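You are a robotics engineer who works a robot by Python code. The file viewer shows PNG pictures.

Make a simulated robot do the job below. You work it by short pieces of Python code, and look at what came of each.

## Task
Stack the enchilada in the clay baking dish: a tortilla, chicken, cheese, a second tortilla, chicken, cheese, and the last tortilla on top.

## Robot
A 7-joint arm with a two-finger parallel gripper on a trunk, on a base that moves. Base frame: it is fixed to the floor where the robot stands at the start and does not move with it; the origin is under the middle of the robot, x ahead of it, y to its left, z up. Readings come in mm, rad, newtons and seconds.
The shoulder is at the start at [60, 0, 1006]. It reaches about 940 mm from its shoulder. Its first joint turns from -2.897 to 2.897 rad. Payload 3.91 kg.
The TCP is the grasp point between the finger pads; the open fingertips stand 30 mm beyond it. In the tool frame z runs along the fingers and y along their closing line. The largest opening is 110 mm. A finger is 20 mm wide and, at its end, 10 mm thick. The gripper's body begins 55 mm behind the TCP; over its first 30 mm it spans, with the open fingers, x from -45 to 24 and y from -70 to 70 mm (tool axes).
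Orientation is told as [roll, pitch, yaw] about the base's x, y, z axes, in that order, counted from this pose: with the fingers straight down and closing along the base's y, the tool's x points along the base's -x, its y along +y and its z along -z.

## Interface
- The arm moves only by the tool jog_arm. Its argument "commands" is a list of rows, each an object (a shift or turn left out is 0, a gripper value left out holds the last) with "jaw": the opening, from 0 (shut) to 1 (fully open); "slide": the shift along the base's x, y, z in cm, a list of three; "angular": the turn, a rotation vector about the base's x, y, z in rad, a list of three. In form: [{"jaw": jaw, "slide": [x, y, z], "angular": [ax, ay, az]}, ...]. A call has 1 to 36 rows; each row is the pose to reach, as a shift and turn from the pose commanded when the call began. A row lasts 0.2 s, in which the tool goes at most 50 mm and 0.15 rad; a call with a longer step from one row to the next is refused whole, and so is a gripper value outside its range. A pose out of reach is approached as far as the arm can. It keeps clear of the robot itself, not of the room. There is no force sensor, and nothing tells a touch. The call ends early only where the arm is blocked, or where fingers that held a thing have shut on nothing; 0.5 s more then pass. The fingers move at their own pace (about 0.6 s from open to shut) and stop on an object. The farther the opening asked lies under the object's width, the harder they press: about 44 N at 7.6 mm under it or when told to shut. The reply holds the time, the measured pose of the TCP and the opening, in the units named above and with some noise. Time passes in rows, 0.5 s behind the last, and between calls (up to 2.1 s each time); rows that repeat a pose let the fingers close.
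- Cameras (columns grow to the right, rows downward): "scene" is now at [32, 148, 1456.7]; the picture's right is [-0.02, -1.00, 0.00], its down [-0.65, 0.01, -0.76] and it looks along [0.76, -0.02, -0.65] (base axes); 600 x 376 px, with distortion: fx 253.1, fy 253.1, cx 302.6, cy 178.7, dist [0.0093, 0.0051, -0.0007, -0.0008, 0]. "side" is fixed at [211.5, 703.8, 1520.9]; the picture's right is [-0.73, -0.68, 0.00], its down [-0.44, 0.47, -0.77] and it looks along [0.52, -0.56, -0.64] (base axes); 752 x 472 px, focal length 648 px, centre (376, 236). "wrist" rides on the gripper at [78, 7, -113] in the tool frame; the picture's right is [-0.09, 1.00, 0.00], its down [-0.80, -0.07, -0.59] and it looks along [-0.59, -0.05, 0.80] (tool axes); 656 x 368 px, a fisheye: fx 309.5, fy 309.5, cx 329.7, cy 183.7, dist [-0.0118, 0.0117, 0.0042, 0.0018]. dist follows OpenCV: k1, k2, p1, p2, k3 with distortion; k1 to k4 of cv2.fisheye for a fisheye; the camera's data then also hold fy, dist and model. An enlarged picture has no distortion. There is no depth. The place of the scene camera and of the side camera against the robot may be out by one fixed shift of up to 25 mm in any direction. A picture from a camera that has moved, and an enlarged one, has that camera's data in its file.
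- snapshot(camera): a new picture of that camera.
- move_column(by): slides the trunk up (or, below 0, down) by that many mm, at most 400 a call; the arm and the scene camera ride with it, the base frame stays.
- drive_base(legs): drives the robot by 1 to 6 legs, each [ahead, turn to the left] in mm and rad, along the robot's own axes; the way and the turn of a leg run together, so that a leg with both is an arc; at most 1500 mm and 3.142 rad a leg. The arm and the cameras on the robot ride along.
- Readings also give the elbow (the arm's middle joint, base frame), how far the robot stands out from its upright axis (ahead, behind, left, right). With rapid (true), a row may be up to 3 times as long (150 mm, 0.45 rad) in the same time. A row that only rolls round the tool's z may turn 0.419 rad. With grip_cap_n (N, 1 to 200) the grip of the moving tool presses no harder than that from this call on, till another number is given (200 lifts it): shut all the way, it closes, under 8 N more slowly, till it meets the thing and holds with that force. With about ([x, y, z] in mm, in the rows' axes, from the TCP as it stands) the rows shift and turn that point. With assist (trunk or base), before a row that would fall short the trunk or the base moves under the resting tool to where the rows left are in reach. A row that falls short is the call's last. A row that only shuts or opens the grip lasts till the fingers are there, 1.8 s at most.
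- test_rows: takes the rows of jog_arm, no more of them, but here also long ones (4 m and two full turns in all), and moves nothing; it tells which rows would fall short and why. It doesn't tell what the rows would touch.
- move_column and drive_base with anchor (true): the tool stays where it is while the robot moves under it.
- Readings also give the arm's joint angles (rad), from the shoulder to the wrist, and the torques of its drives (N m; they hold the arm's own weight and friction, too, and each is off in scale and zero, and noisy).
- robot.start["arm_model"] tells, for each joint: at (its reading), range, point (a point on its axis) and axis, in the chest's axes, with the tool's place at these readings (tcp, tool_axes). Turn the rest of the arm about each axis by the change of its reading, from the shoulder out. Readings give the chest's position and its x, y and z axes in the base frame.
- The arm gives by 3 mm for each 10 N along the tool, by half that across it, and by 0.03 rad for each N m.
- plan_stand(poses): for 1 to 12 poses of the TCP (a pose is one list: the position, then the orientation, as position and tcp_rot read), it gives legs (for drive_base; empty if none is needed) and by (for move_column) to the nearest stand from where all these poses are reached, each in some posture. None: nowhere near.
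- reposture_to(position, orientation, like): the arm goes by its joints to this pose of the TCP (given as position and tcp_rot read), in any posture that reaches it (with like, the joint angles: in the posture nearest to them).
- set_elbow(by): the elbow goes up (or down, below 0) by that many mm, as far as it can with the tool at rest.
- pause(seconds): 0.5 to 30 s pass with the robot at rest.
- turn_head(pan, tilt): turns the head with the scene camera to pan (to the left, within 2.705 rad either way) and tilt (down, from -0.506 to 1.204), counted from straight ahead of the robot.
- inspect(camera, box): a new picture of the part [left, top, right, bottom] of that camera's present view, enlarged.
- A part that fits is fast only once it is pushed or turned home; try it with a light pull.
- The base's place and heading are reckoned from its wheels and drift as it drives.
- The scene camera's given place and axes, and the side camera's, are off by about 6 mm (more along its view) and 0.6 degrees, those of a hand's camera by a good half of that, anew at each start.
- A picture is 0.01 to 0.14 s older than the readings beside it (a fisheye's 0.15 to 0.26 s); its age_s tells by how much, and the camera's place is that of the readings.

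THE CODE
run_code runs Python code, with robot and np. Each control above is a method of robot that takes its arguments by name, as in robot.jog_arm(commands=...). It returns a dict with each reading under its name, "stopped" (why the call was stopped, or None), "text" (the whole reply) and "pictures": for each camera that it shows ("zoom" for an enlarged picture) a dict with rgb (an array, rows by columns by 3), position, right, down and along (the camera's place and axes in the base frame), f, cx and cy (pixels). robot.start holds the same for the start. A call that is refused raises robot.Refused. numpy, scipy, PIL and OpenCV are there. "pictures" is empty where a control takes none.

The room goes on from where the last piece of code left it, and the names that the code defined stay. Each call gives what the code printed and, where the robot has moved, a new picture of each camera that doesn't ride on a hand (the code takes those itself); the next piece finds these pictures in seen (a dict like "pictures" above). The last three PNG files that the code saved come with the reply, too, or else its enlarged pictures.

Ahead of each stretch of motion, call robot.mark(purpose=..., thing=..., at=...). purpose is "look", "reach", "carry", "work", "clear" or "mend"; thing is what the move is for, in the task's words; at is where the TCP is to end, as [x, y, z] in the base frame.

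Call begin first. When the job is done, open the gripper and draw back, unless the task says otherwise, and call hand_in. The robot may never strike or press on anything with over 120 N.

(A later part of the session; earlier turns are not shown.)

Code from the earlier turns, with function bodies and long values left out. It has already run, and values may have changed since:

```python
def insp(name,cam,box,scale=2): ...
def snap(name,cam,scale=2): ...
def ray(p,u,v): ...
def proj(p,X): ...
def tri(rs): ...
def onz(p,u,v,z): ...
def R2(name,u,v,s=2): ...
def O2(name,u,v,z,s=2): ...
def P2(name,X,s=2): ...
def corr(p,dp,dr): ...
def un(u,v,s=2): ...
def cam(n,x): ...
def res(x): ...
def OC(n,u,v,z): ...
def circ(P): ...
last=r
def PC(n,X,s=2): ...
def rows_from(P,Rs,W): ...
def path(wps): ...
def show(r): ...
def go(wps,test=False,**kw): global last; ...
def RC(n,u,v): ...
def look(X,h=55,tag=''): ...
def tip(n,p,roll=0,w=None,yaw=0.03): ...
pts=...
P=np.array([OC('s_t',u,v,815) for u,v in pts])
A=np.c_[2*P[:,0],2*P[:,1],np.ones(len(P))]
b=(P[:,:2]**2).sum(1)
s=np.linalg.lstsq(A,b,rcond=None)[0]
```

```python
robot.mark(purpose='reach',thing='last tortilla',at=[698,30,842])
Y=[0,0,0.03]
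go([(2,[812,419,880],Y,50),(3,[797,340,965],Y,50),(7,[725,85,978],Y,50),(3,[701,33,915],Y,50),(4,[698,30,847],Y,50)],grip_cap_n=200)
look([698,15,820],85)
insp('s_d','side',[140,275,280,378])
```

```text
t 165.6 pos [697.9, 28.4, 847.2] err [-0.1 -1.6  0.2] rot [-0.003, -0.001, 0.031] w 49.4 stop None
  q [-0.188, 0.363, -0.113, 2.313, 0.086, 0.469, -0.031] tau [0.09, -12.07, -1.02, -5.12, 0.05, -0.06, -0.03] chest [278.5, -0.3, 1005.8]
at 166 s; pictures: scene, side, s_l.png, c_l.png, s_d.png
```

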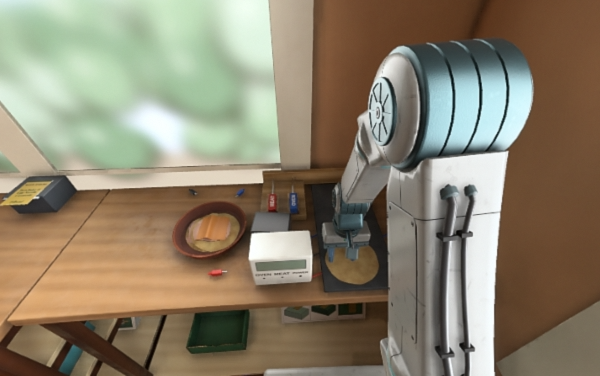

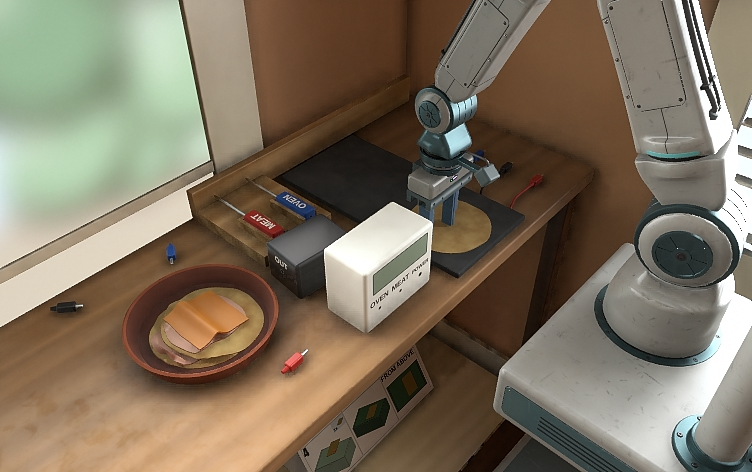

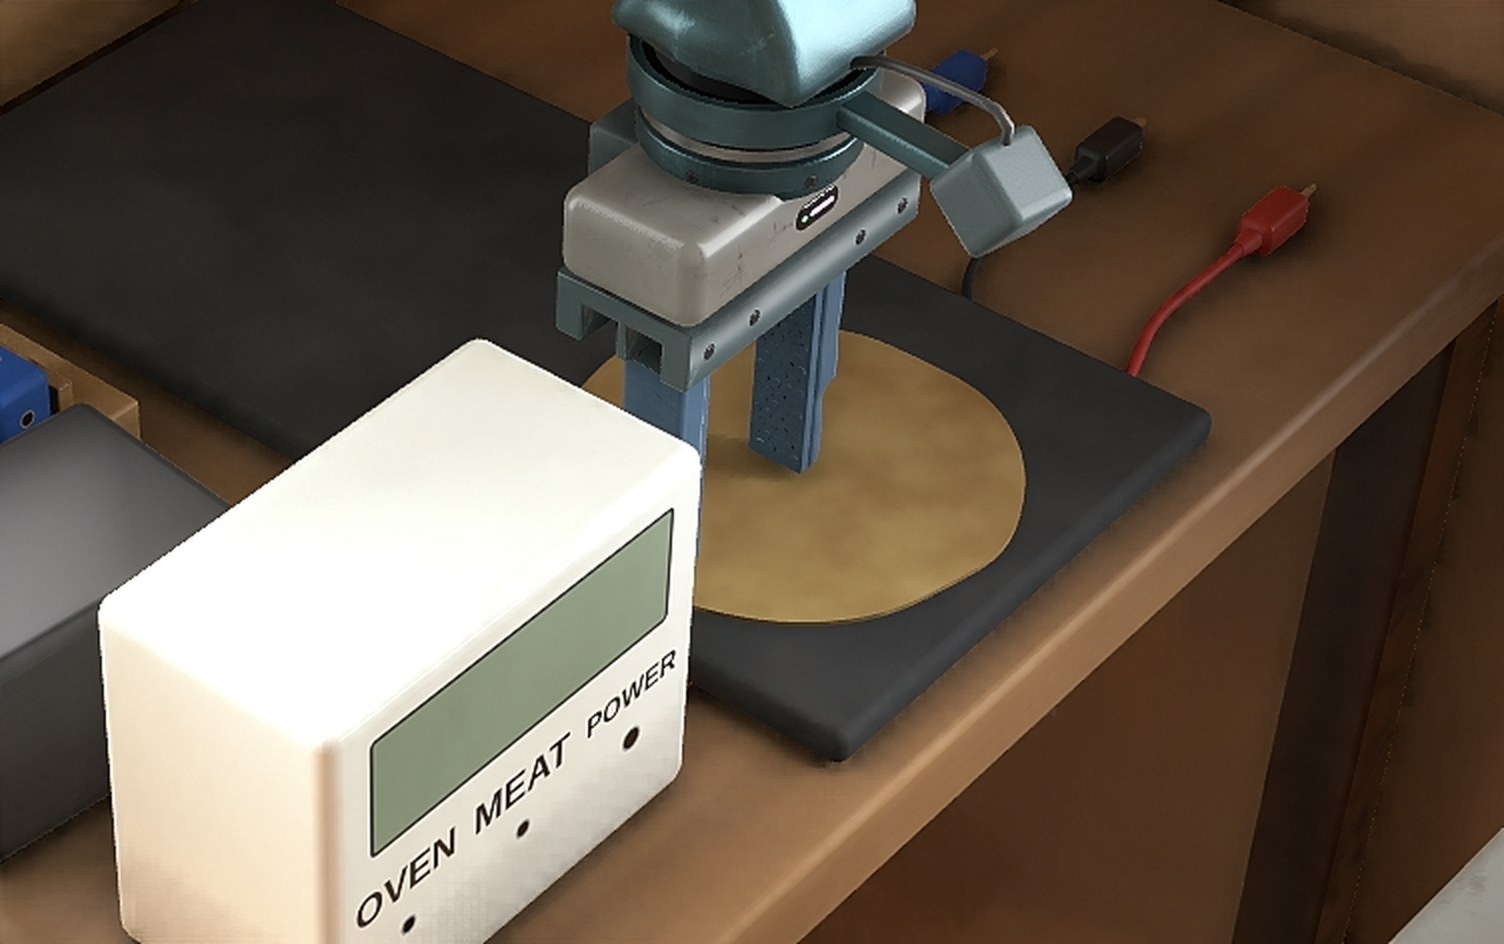

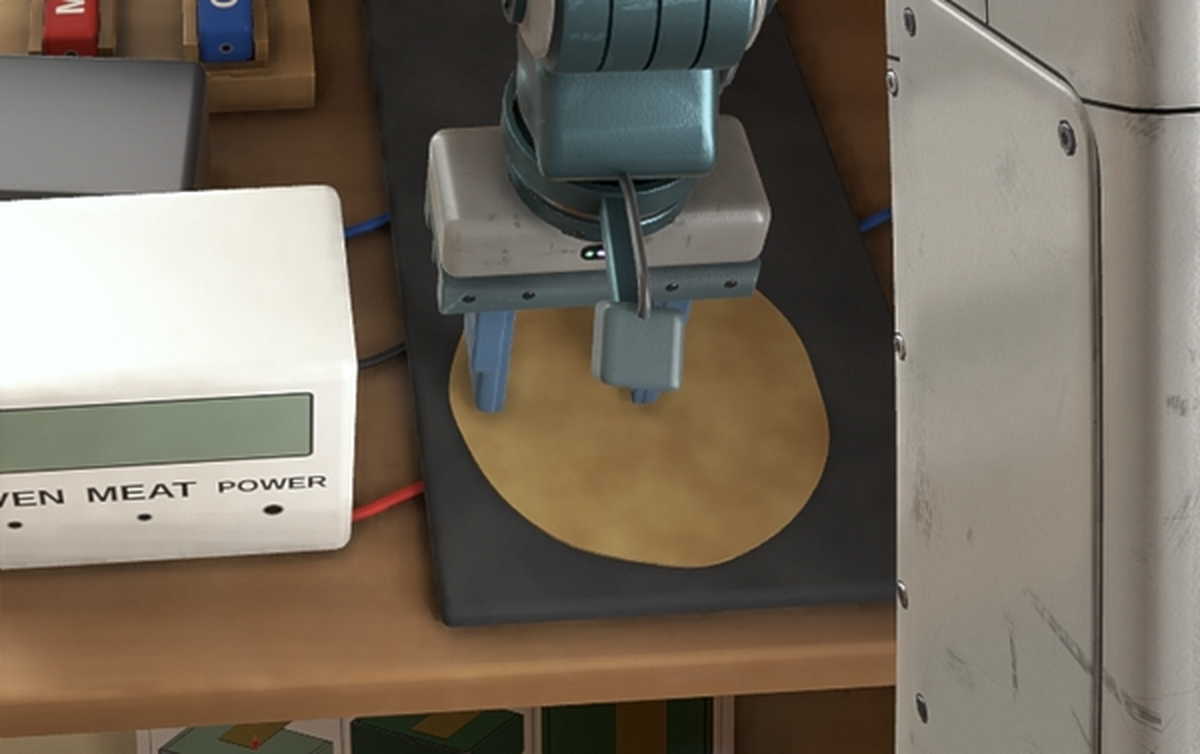

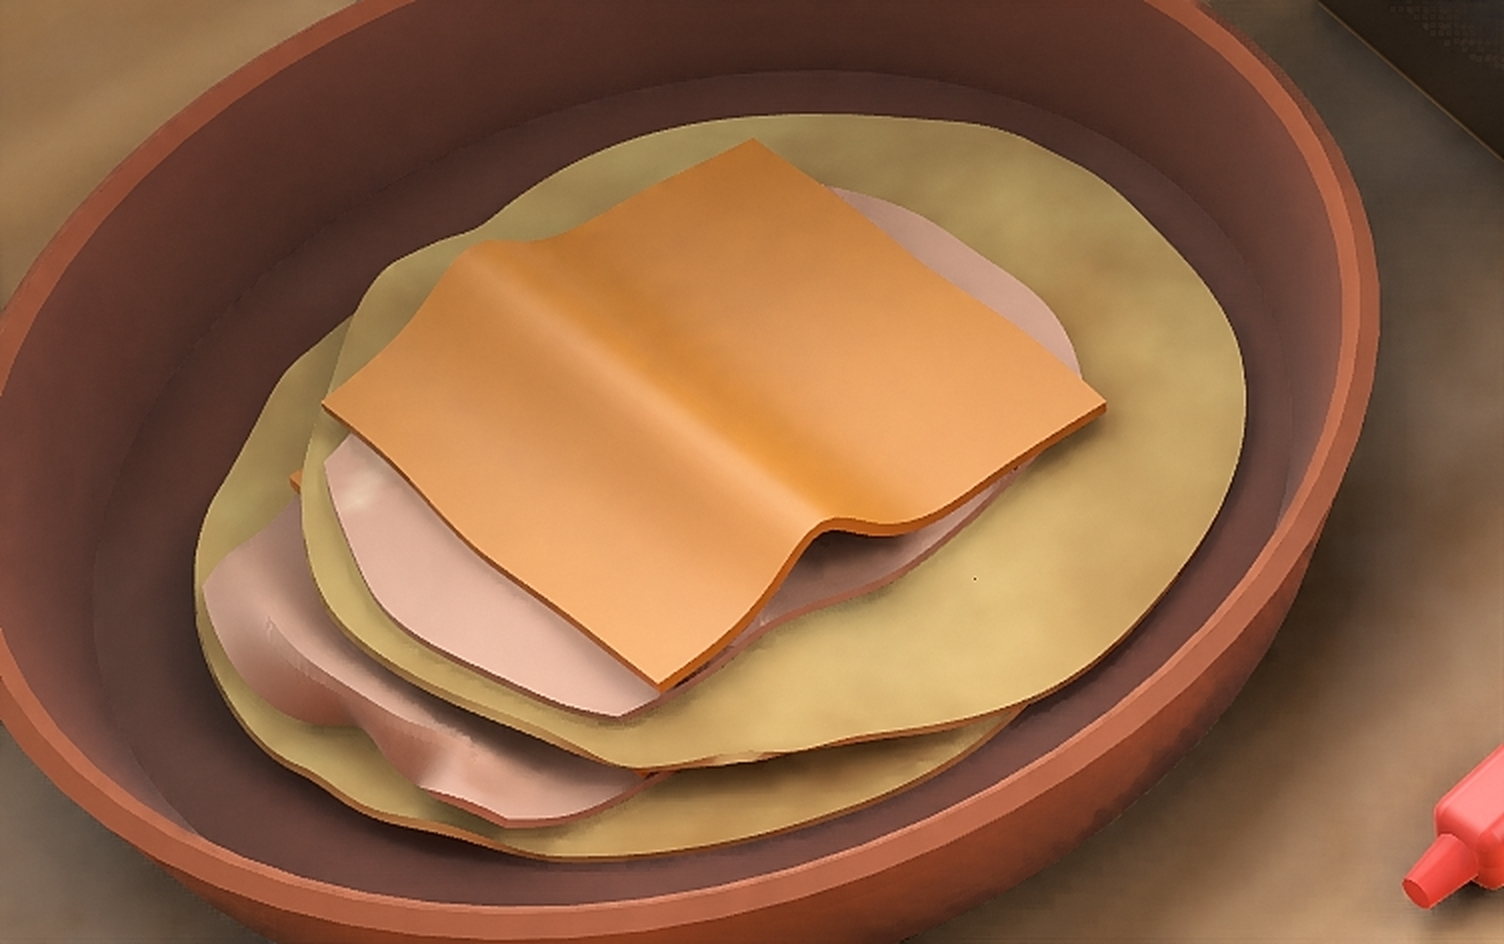

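```python
go([(2,[698,30,841.7],Y,50)],grip_cap_n=200)
ez=last['position'][2]-841.7
print('ez',ez)
if ez>1.2:
    go([(1,None,None,0)],grip_cap_n=11)
look([698,15,820],85)
```

```text
t 166.2 pos [697.6, 29.5, 842.7] err [-0.4 -0.5  1. ] rot [-0.001, -0.001, 0.031] w 49.1 stop None
  q [-0.185, 0.372, -0.112, 2.313, 0.089, 0.461, -0.033] tau [0.57, -10.13, -0.75, -3.8, 0.1, -0.05, -0.12] chest [278.2, -0.3, 1006.0]
ez 1.0
at 166 s; pictures: scene, side, s_l.png, c_l.png
```

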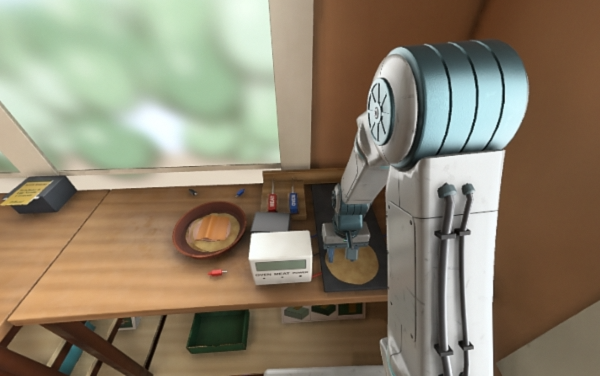

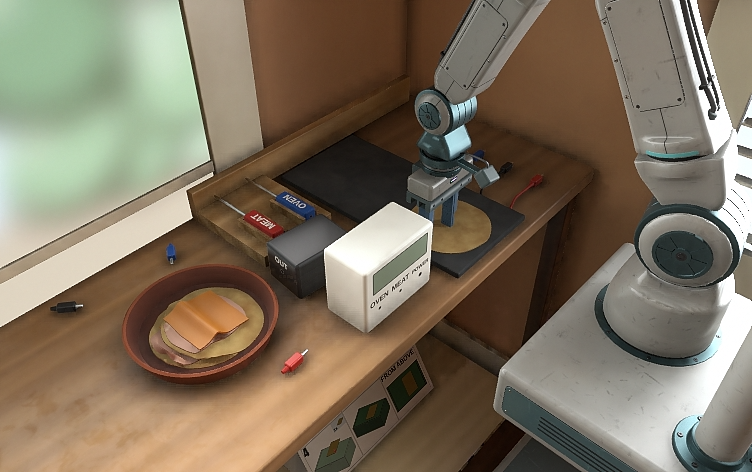

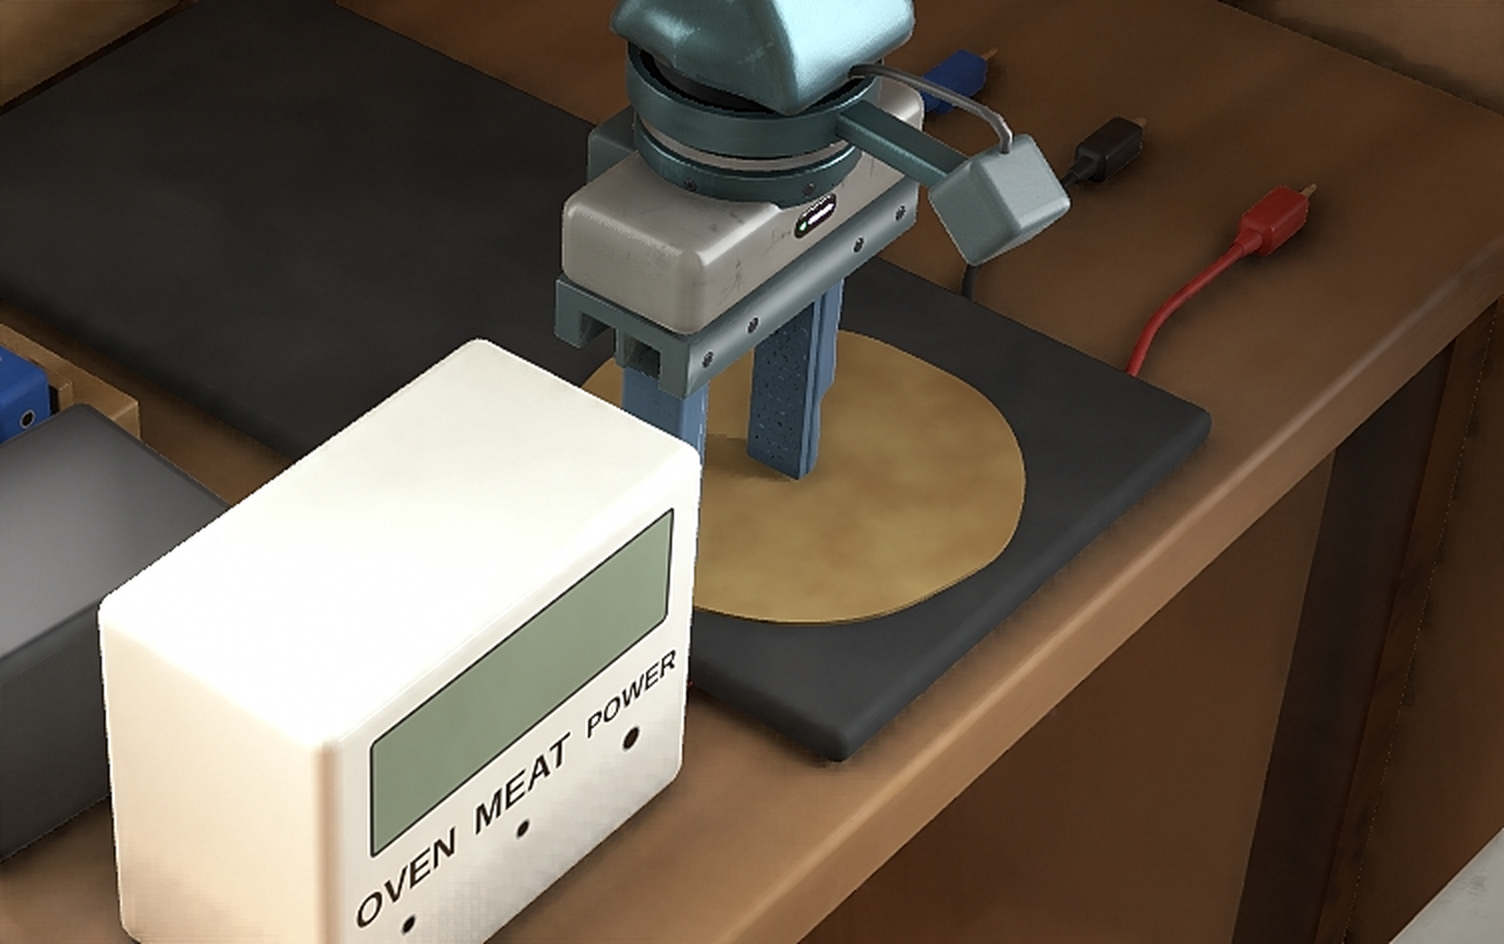

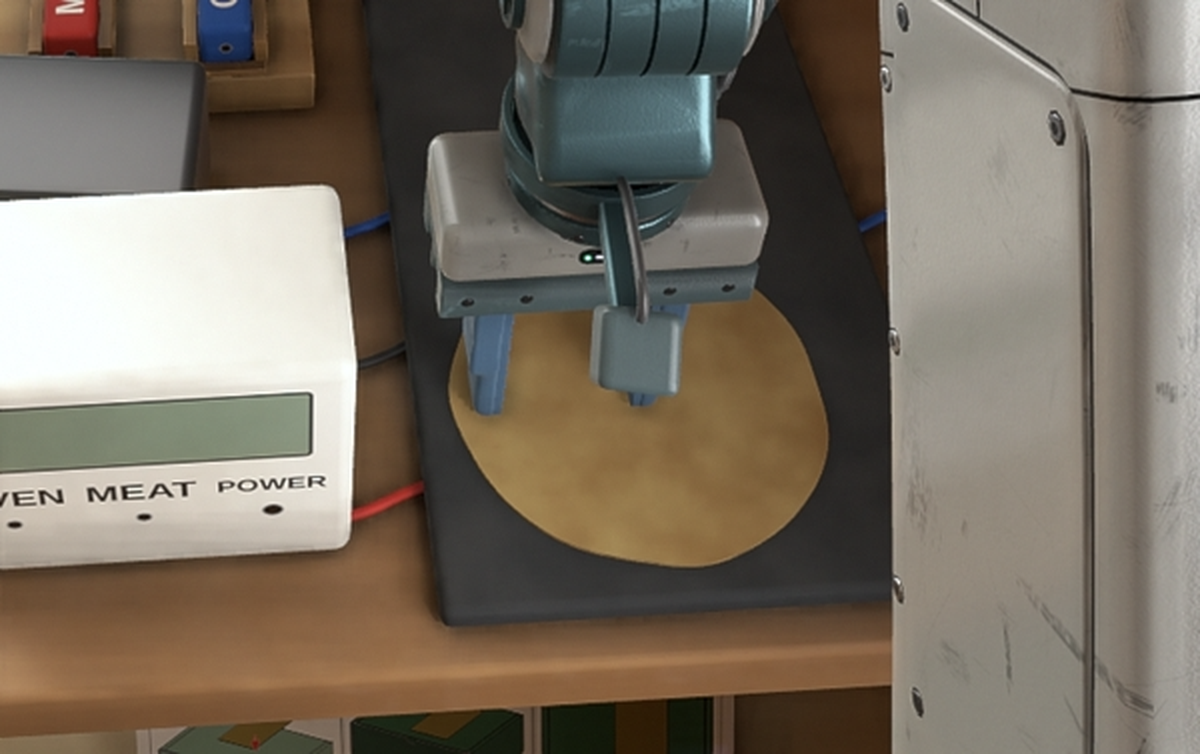

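```python
go([(1,[698,30,841.1],Y,50)],grip_cap_n=200)
go([(1,None,None,0)],grip_cap_n=12)
look([698,15,820],85)
```

```text
t 166.5 pos [697.6, 29.4, 842.6] err [-0.4 -0.6  1.5] rot [-0.001, -0.001, 0.031] w 49.1 stop None
  q [-0.185, 0.372, -0.11, 2.313, 0.089, 0.461, -0.035] tau [0.6, -8.95, -0.63, -3.22, 0.1, -0.15, -0.13] chest [278.1, -0.3, 1005.9]
t 170.9 pos [699.1, 28.6, 844.1] err [ 1.1 -1.4  3. ] rot [0.002, -0.002, 0.032] w 3.4 stop None
  q [-0.183, 0.372, -0.108, 2.311, 0.091, 0.459, -0.035] tau [0.19, -9.71, -0.94, -3.31, 0.06, -0.15, -0.09] chest [278.1, -0.3, 1005.8]
at 171 s; pictures: scene, side, s_l.png, c_l.png
```

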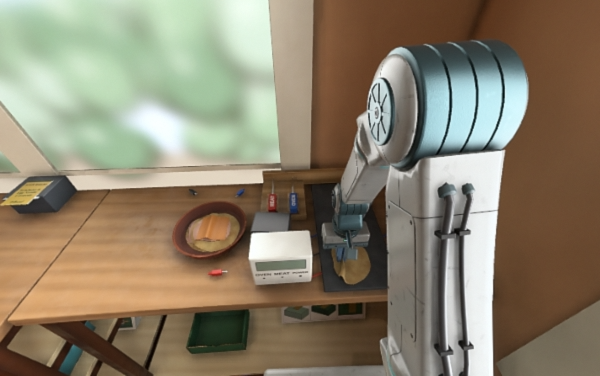

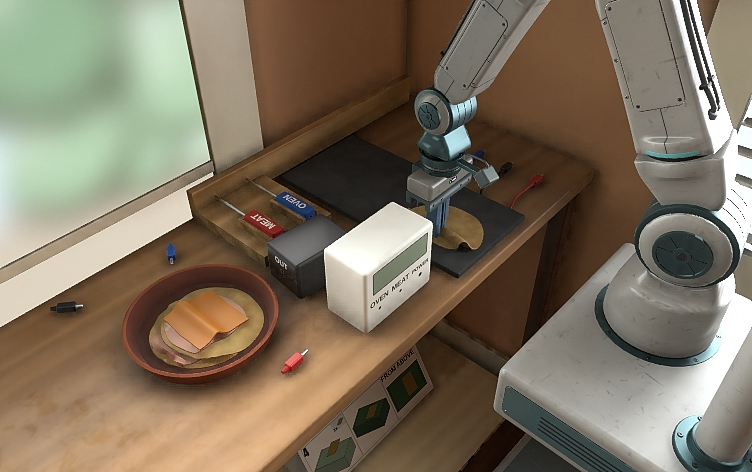

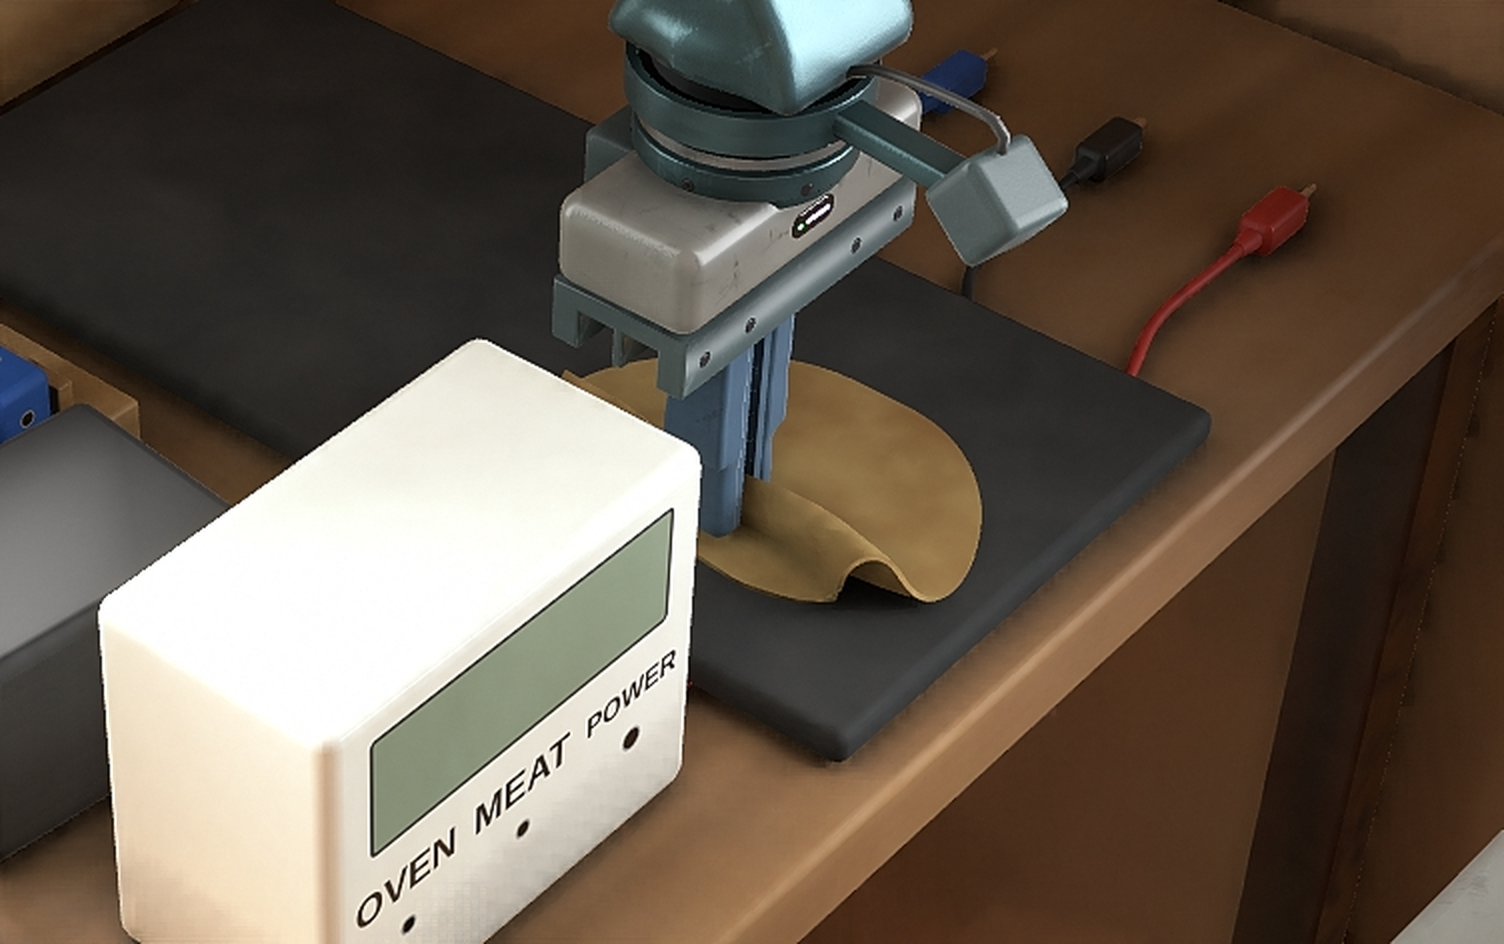

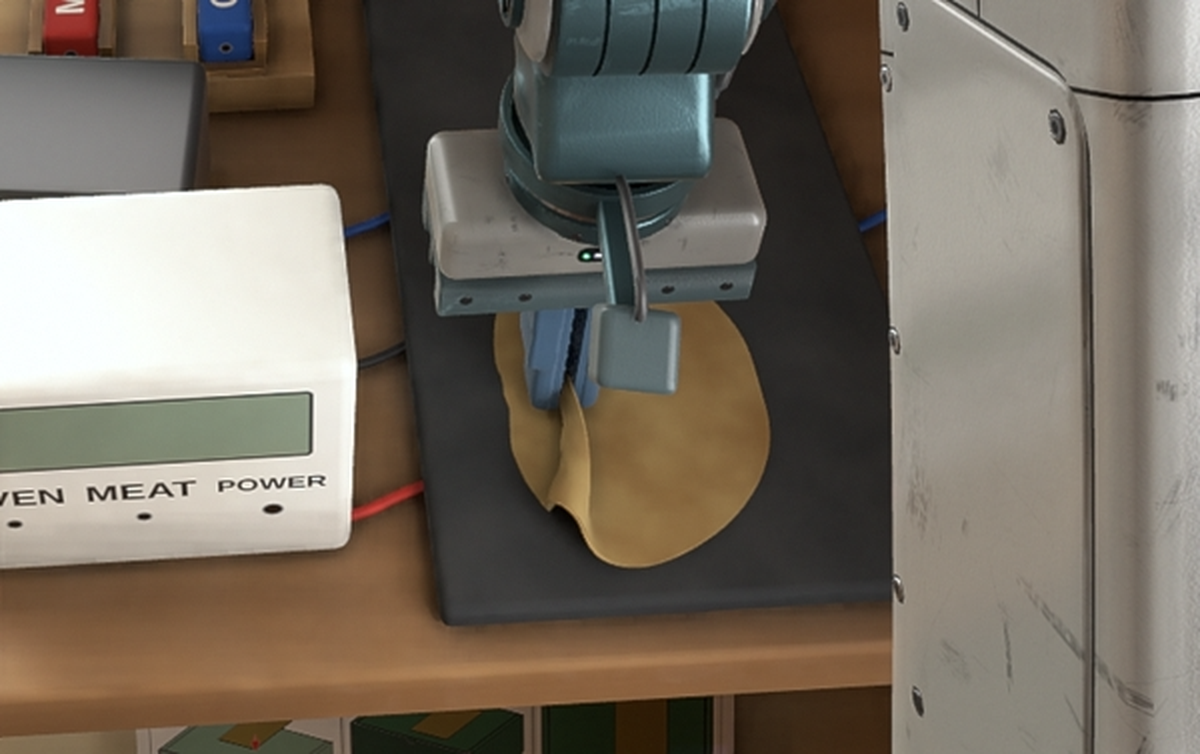

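```python
robot.mark(purpose='carry',thing='last tortilla',at=[812,435,851])
go([(2,[698,30,872],Y,0),(5,[712,40,1005],Y,0),(3,[750,115,1047],Y,0),(4,[792,270,1040],Y,0),(3,[810,338,998],Y,0),(3,[813,347,926],Y,0),
    tip(2,[813,362,883]),tip(2,[813,392,869]),tip(2,[812,417,857],0.12),tip(3,[812,433,850],0.35)])
look([812,415,830],85)
```

```text
t 177.1 pos [811.5, 423.5, 878.7] err [-0.8  0.8  0.5] rot [0.351, 0.0, 0.033] w 3.4 stop None
  q [-0.504, 0.777, 0.213, 1.45, 0.206, 0.733, 0.464] tau [0.56, -21.41, 1.25, -7.47, 0.39, -0.11, -0.1] chest [278.5, -0.2, 1005.4]
at 177 s; pictures: scene, side, s_l.png, c_l.png
```

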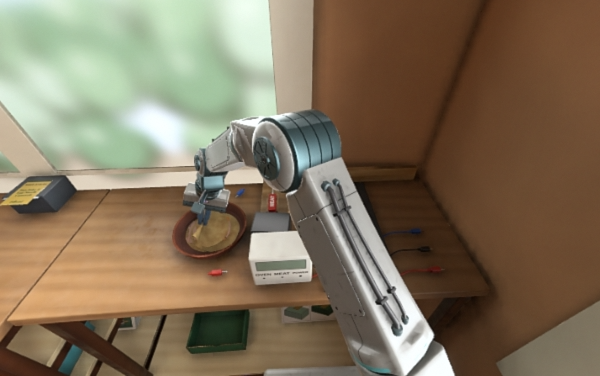

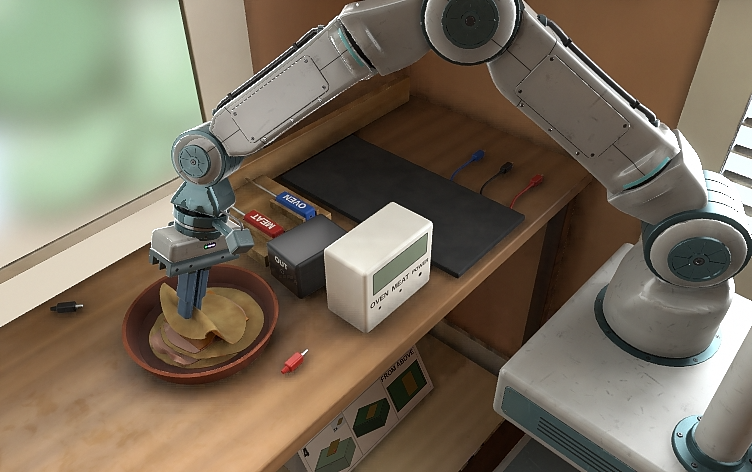

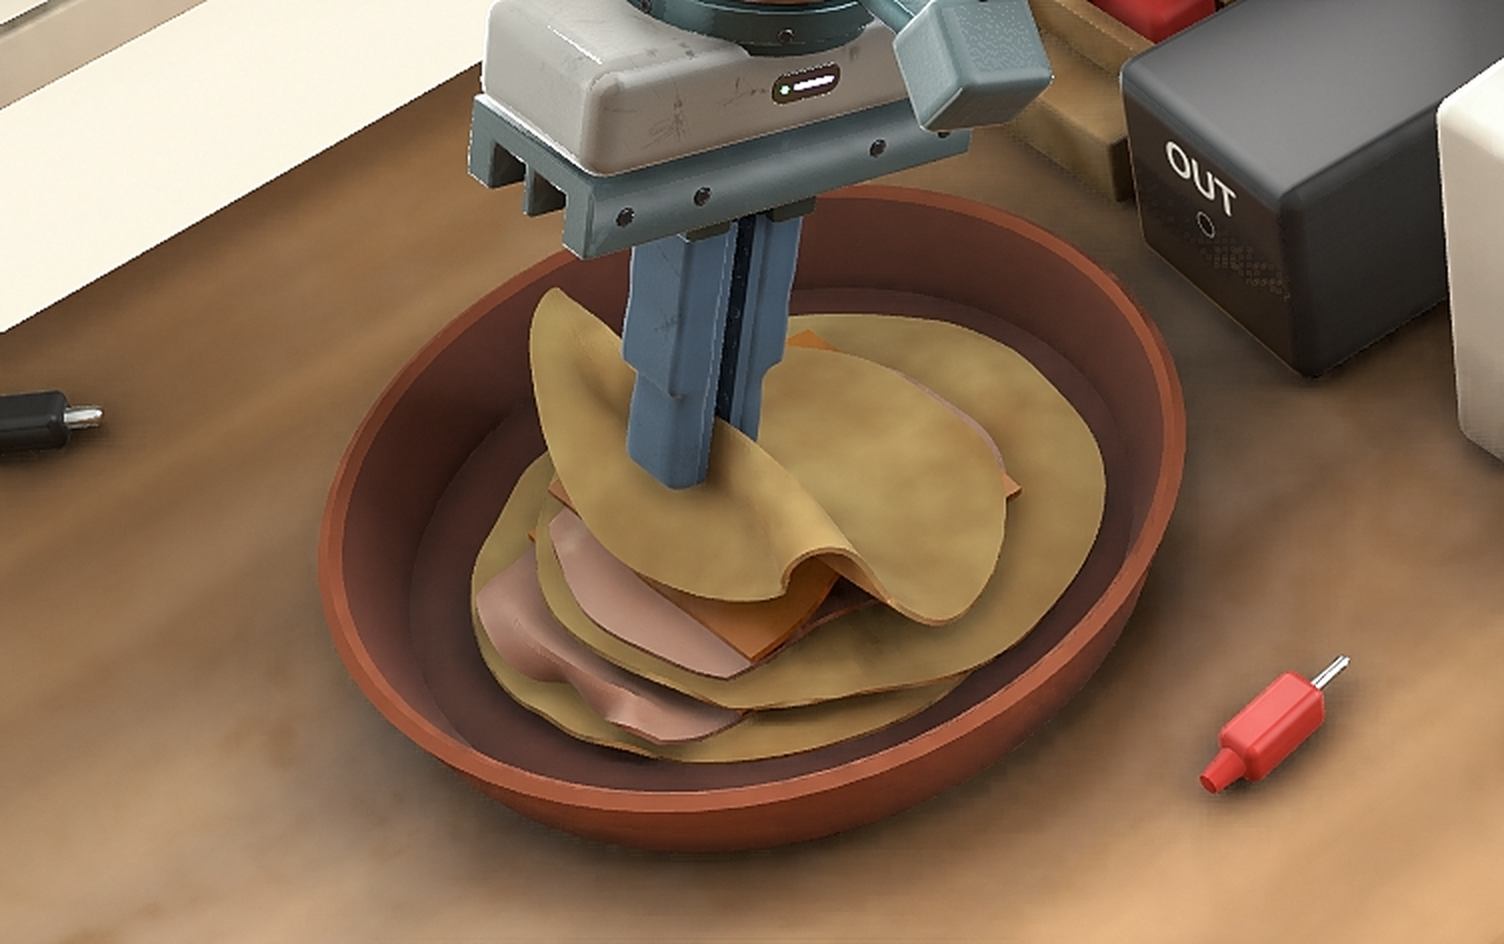

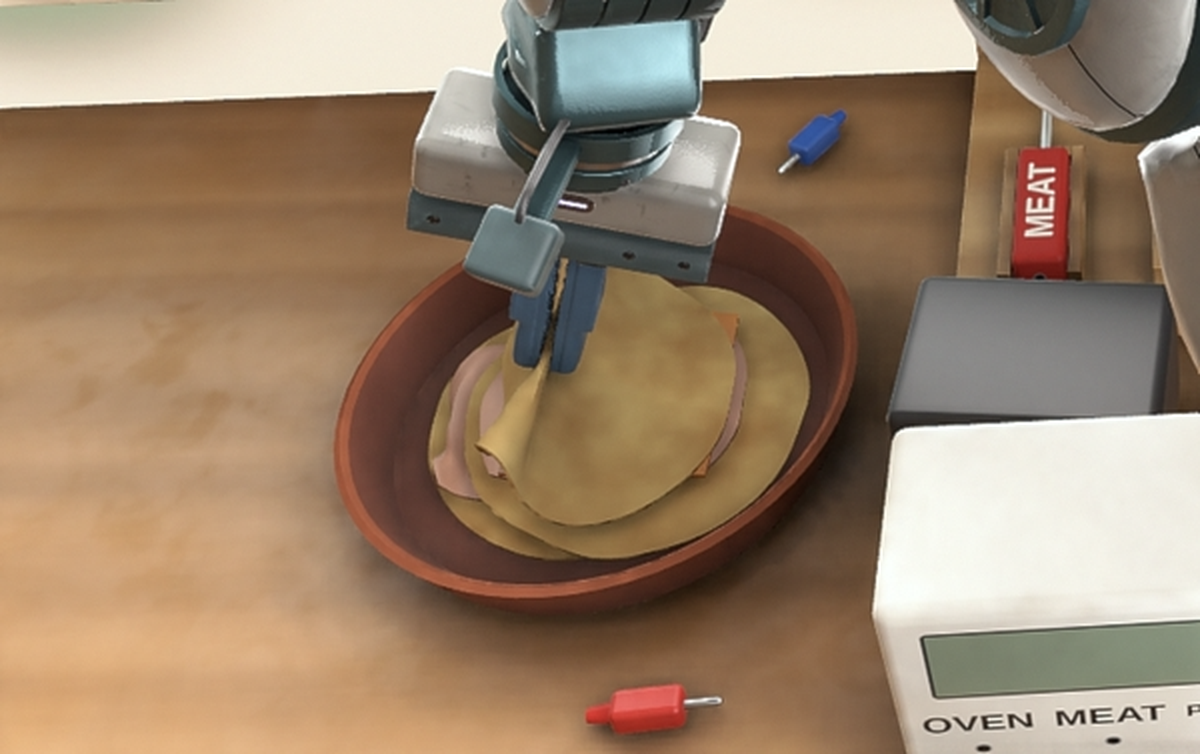

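```python
def atx(name,u,v,x):
    o,d=RC(name,u,v); o=np.array(o);d=np.array(d); return o+d*(x-o[0])/d[0]
for u,v in [(590,525),(610,548),(635,570),(660,585)]: print(np.round(atx('s_l',u,v,812),1))
for u,v in [(503,360),(503,375),(505,395)]: print(np.round(atx('c_l',u,v,812),1))
snap('w','wrist',2)
print('right edge',OC('c_l',734,385,821),'near edge',OC('c_l',575,526,818),OC('s_l',940,625,818))
```

```text
[812.  459.  847.8]
[812.  455.9 836.9]
[812.  451.4 825.2]
[812.  446.3 815.4]
[812.  452.2 845.2]
[812.  454.8 835.5]
[812.  457.5 822.3]
right edge [815.6 360.5 821. ] near edge [747.3 411.8 818. ] [748.1 407.6 818. ]
at 177 s; pictures: w.png
```

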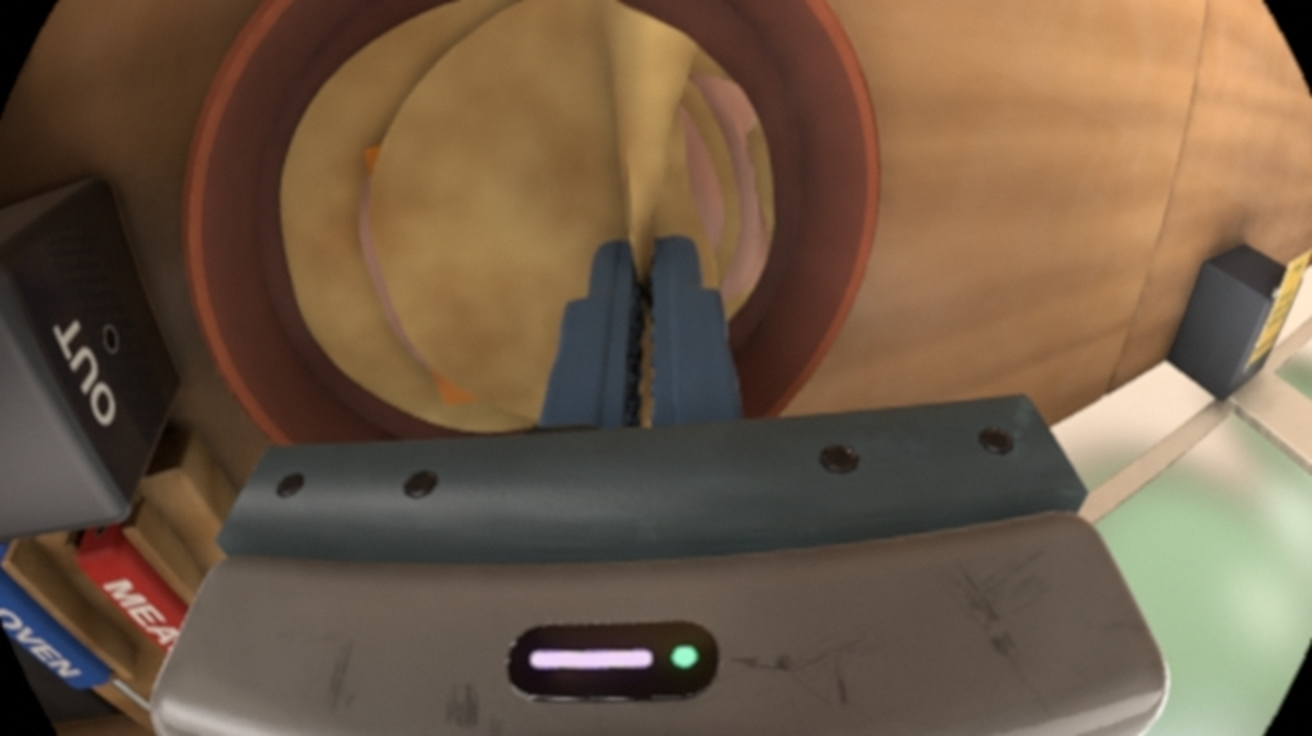

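```python
go([tip(3,[812,439,833],0.25),tip(4,[812,438,820.8],0.0)])
look([812,415,820],80)
```

```text
t 179.1 pos [811.9, 436.9, 850.2] err [-0.1 -1.1 -0.6] rot [0.0, 0.0, 0.033] w 3.4 stop None
  q [-0.75, 0.925, 0.0, 1.187, 0.002, 1.031, 0.712] tau [0.33, -22.36, -1.12, -6.92, -0.04, 0.22, -0.02] chest [278.5, -0.2, 1005.4]
at 179 s; pictures: scene, side, s_l.png, c_l.png
```

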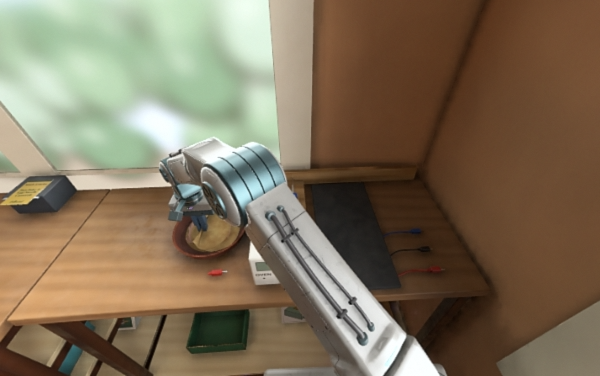

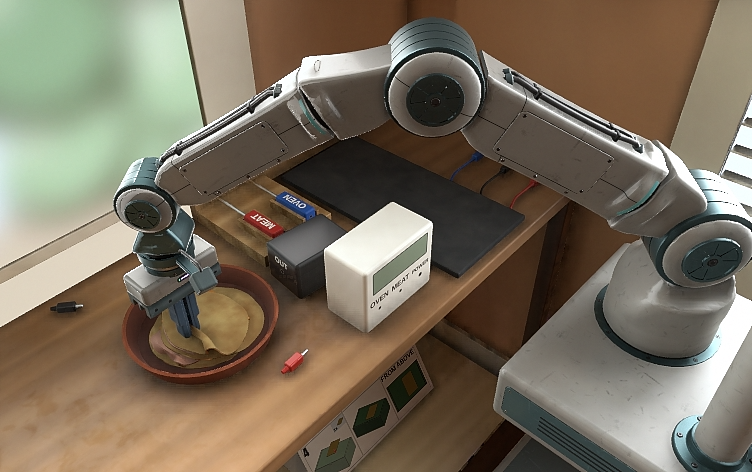

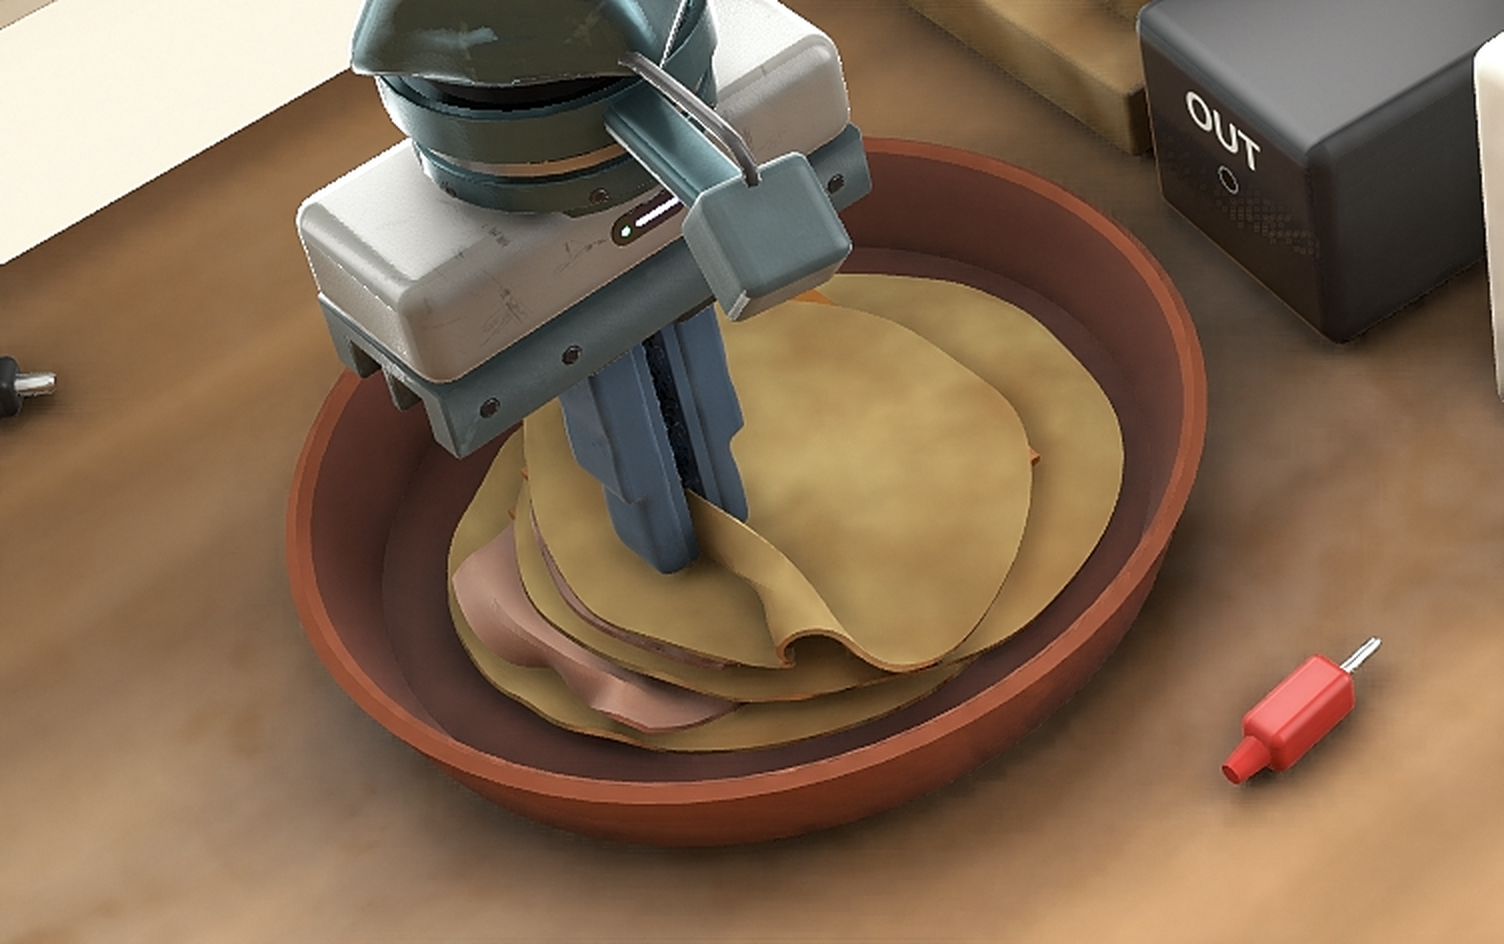

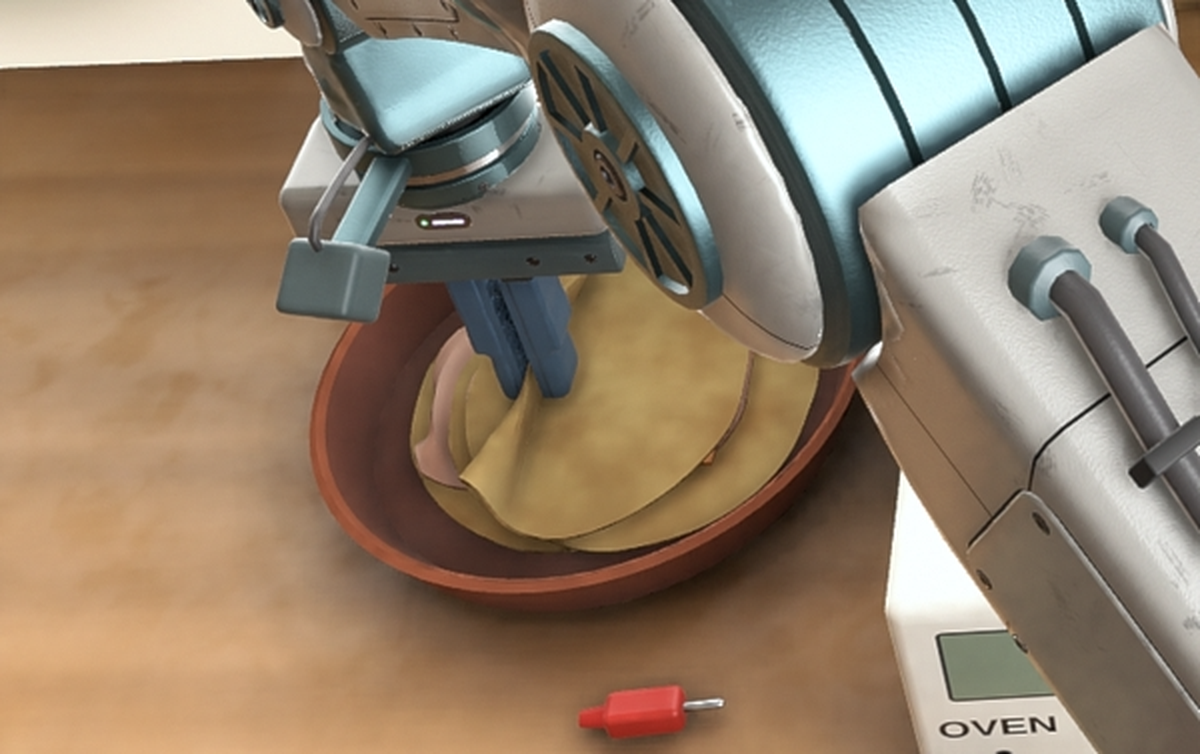

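```python
robot.mark(purpose='work',thing='last tortilla',at=[812,442,848])
go([tip(1,[812,434,822.3]),tip(2,[812,423,822.3]),tip(2,[812,421.5,819.8])])
look([812,415,820],80)
```

```text
t 180.7 pos [810.7, 421.8, 851.4] err [-1.3  0.3  1.6] rot [0.002, 0.0, 0.033] w 3.4 stop None
  q [-0.73, 0.895, 0.002, 1.248, 0.003, 1.0, 0.691] tau [1.18, -22.02, -1.41, -5.91, -0.18, 0.18, -0.12] chest [278.4, -0.1, 1005.5]
at 181 s; pictures: scene, side, s_l.png, c_l.png
```

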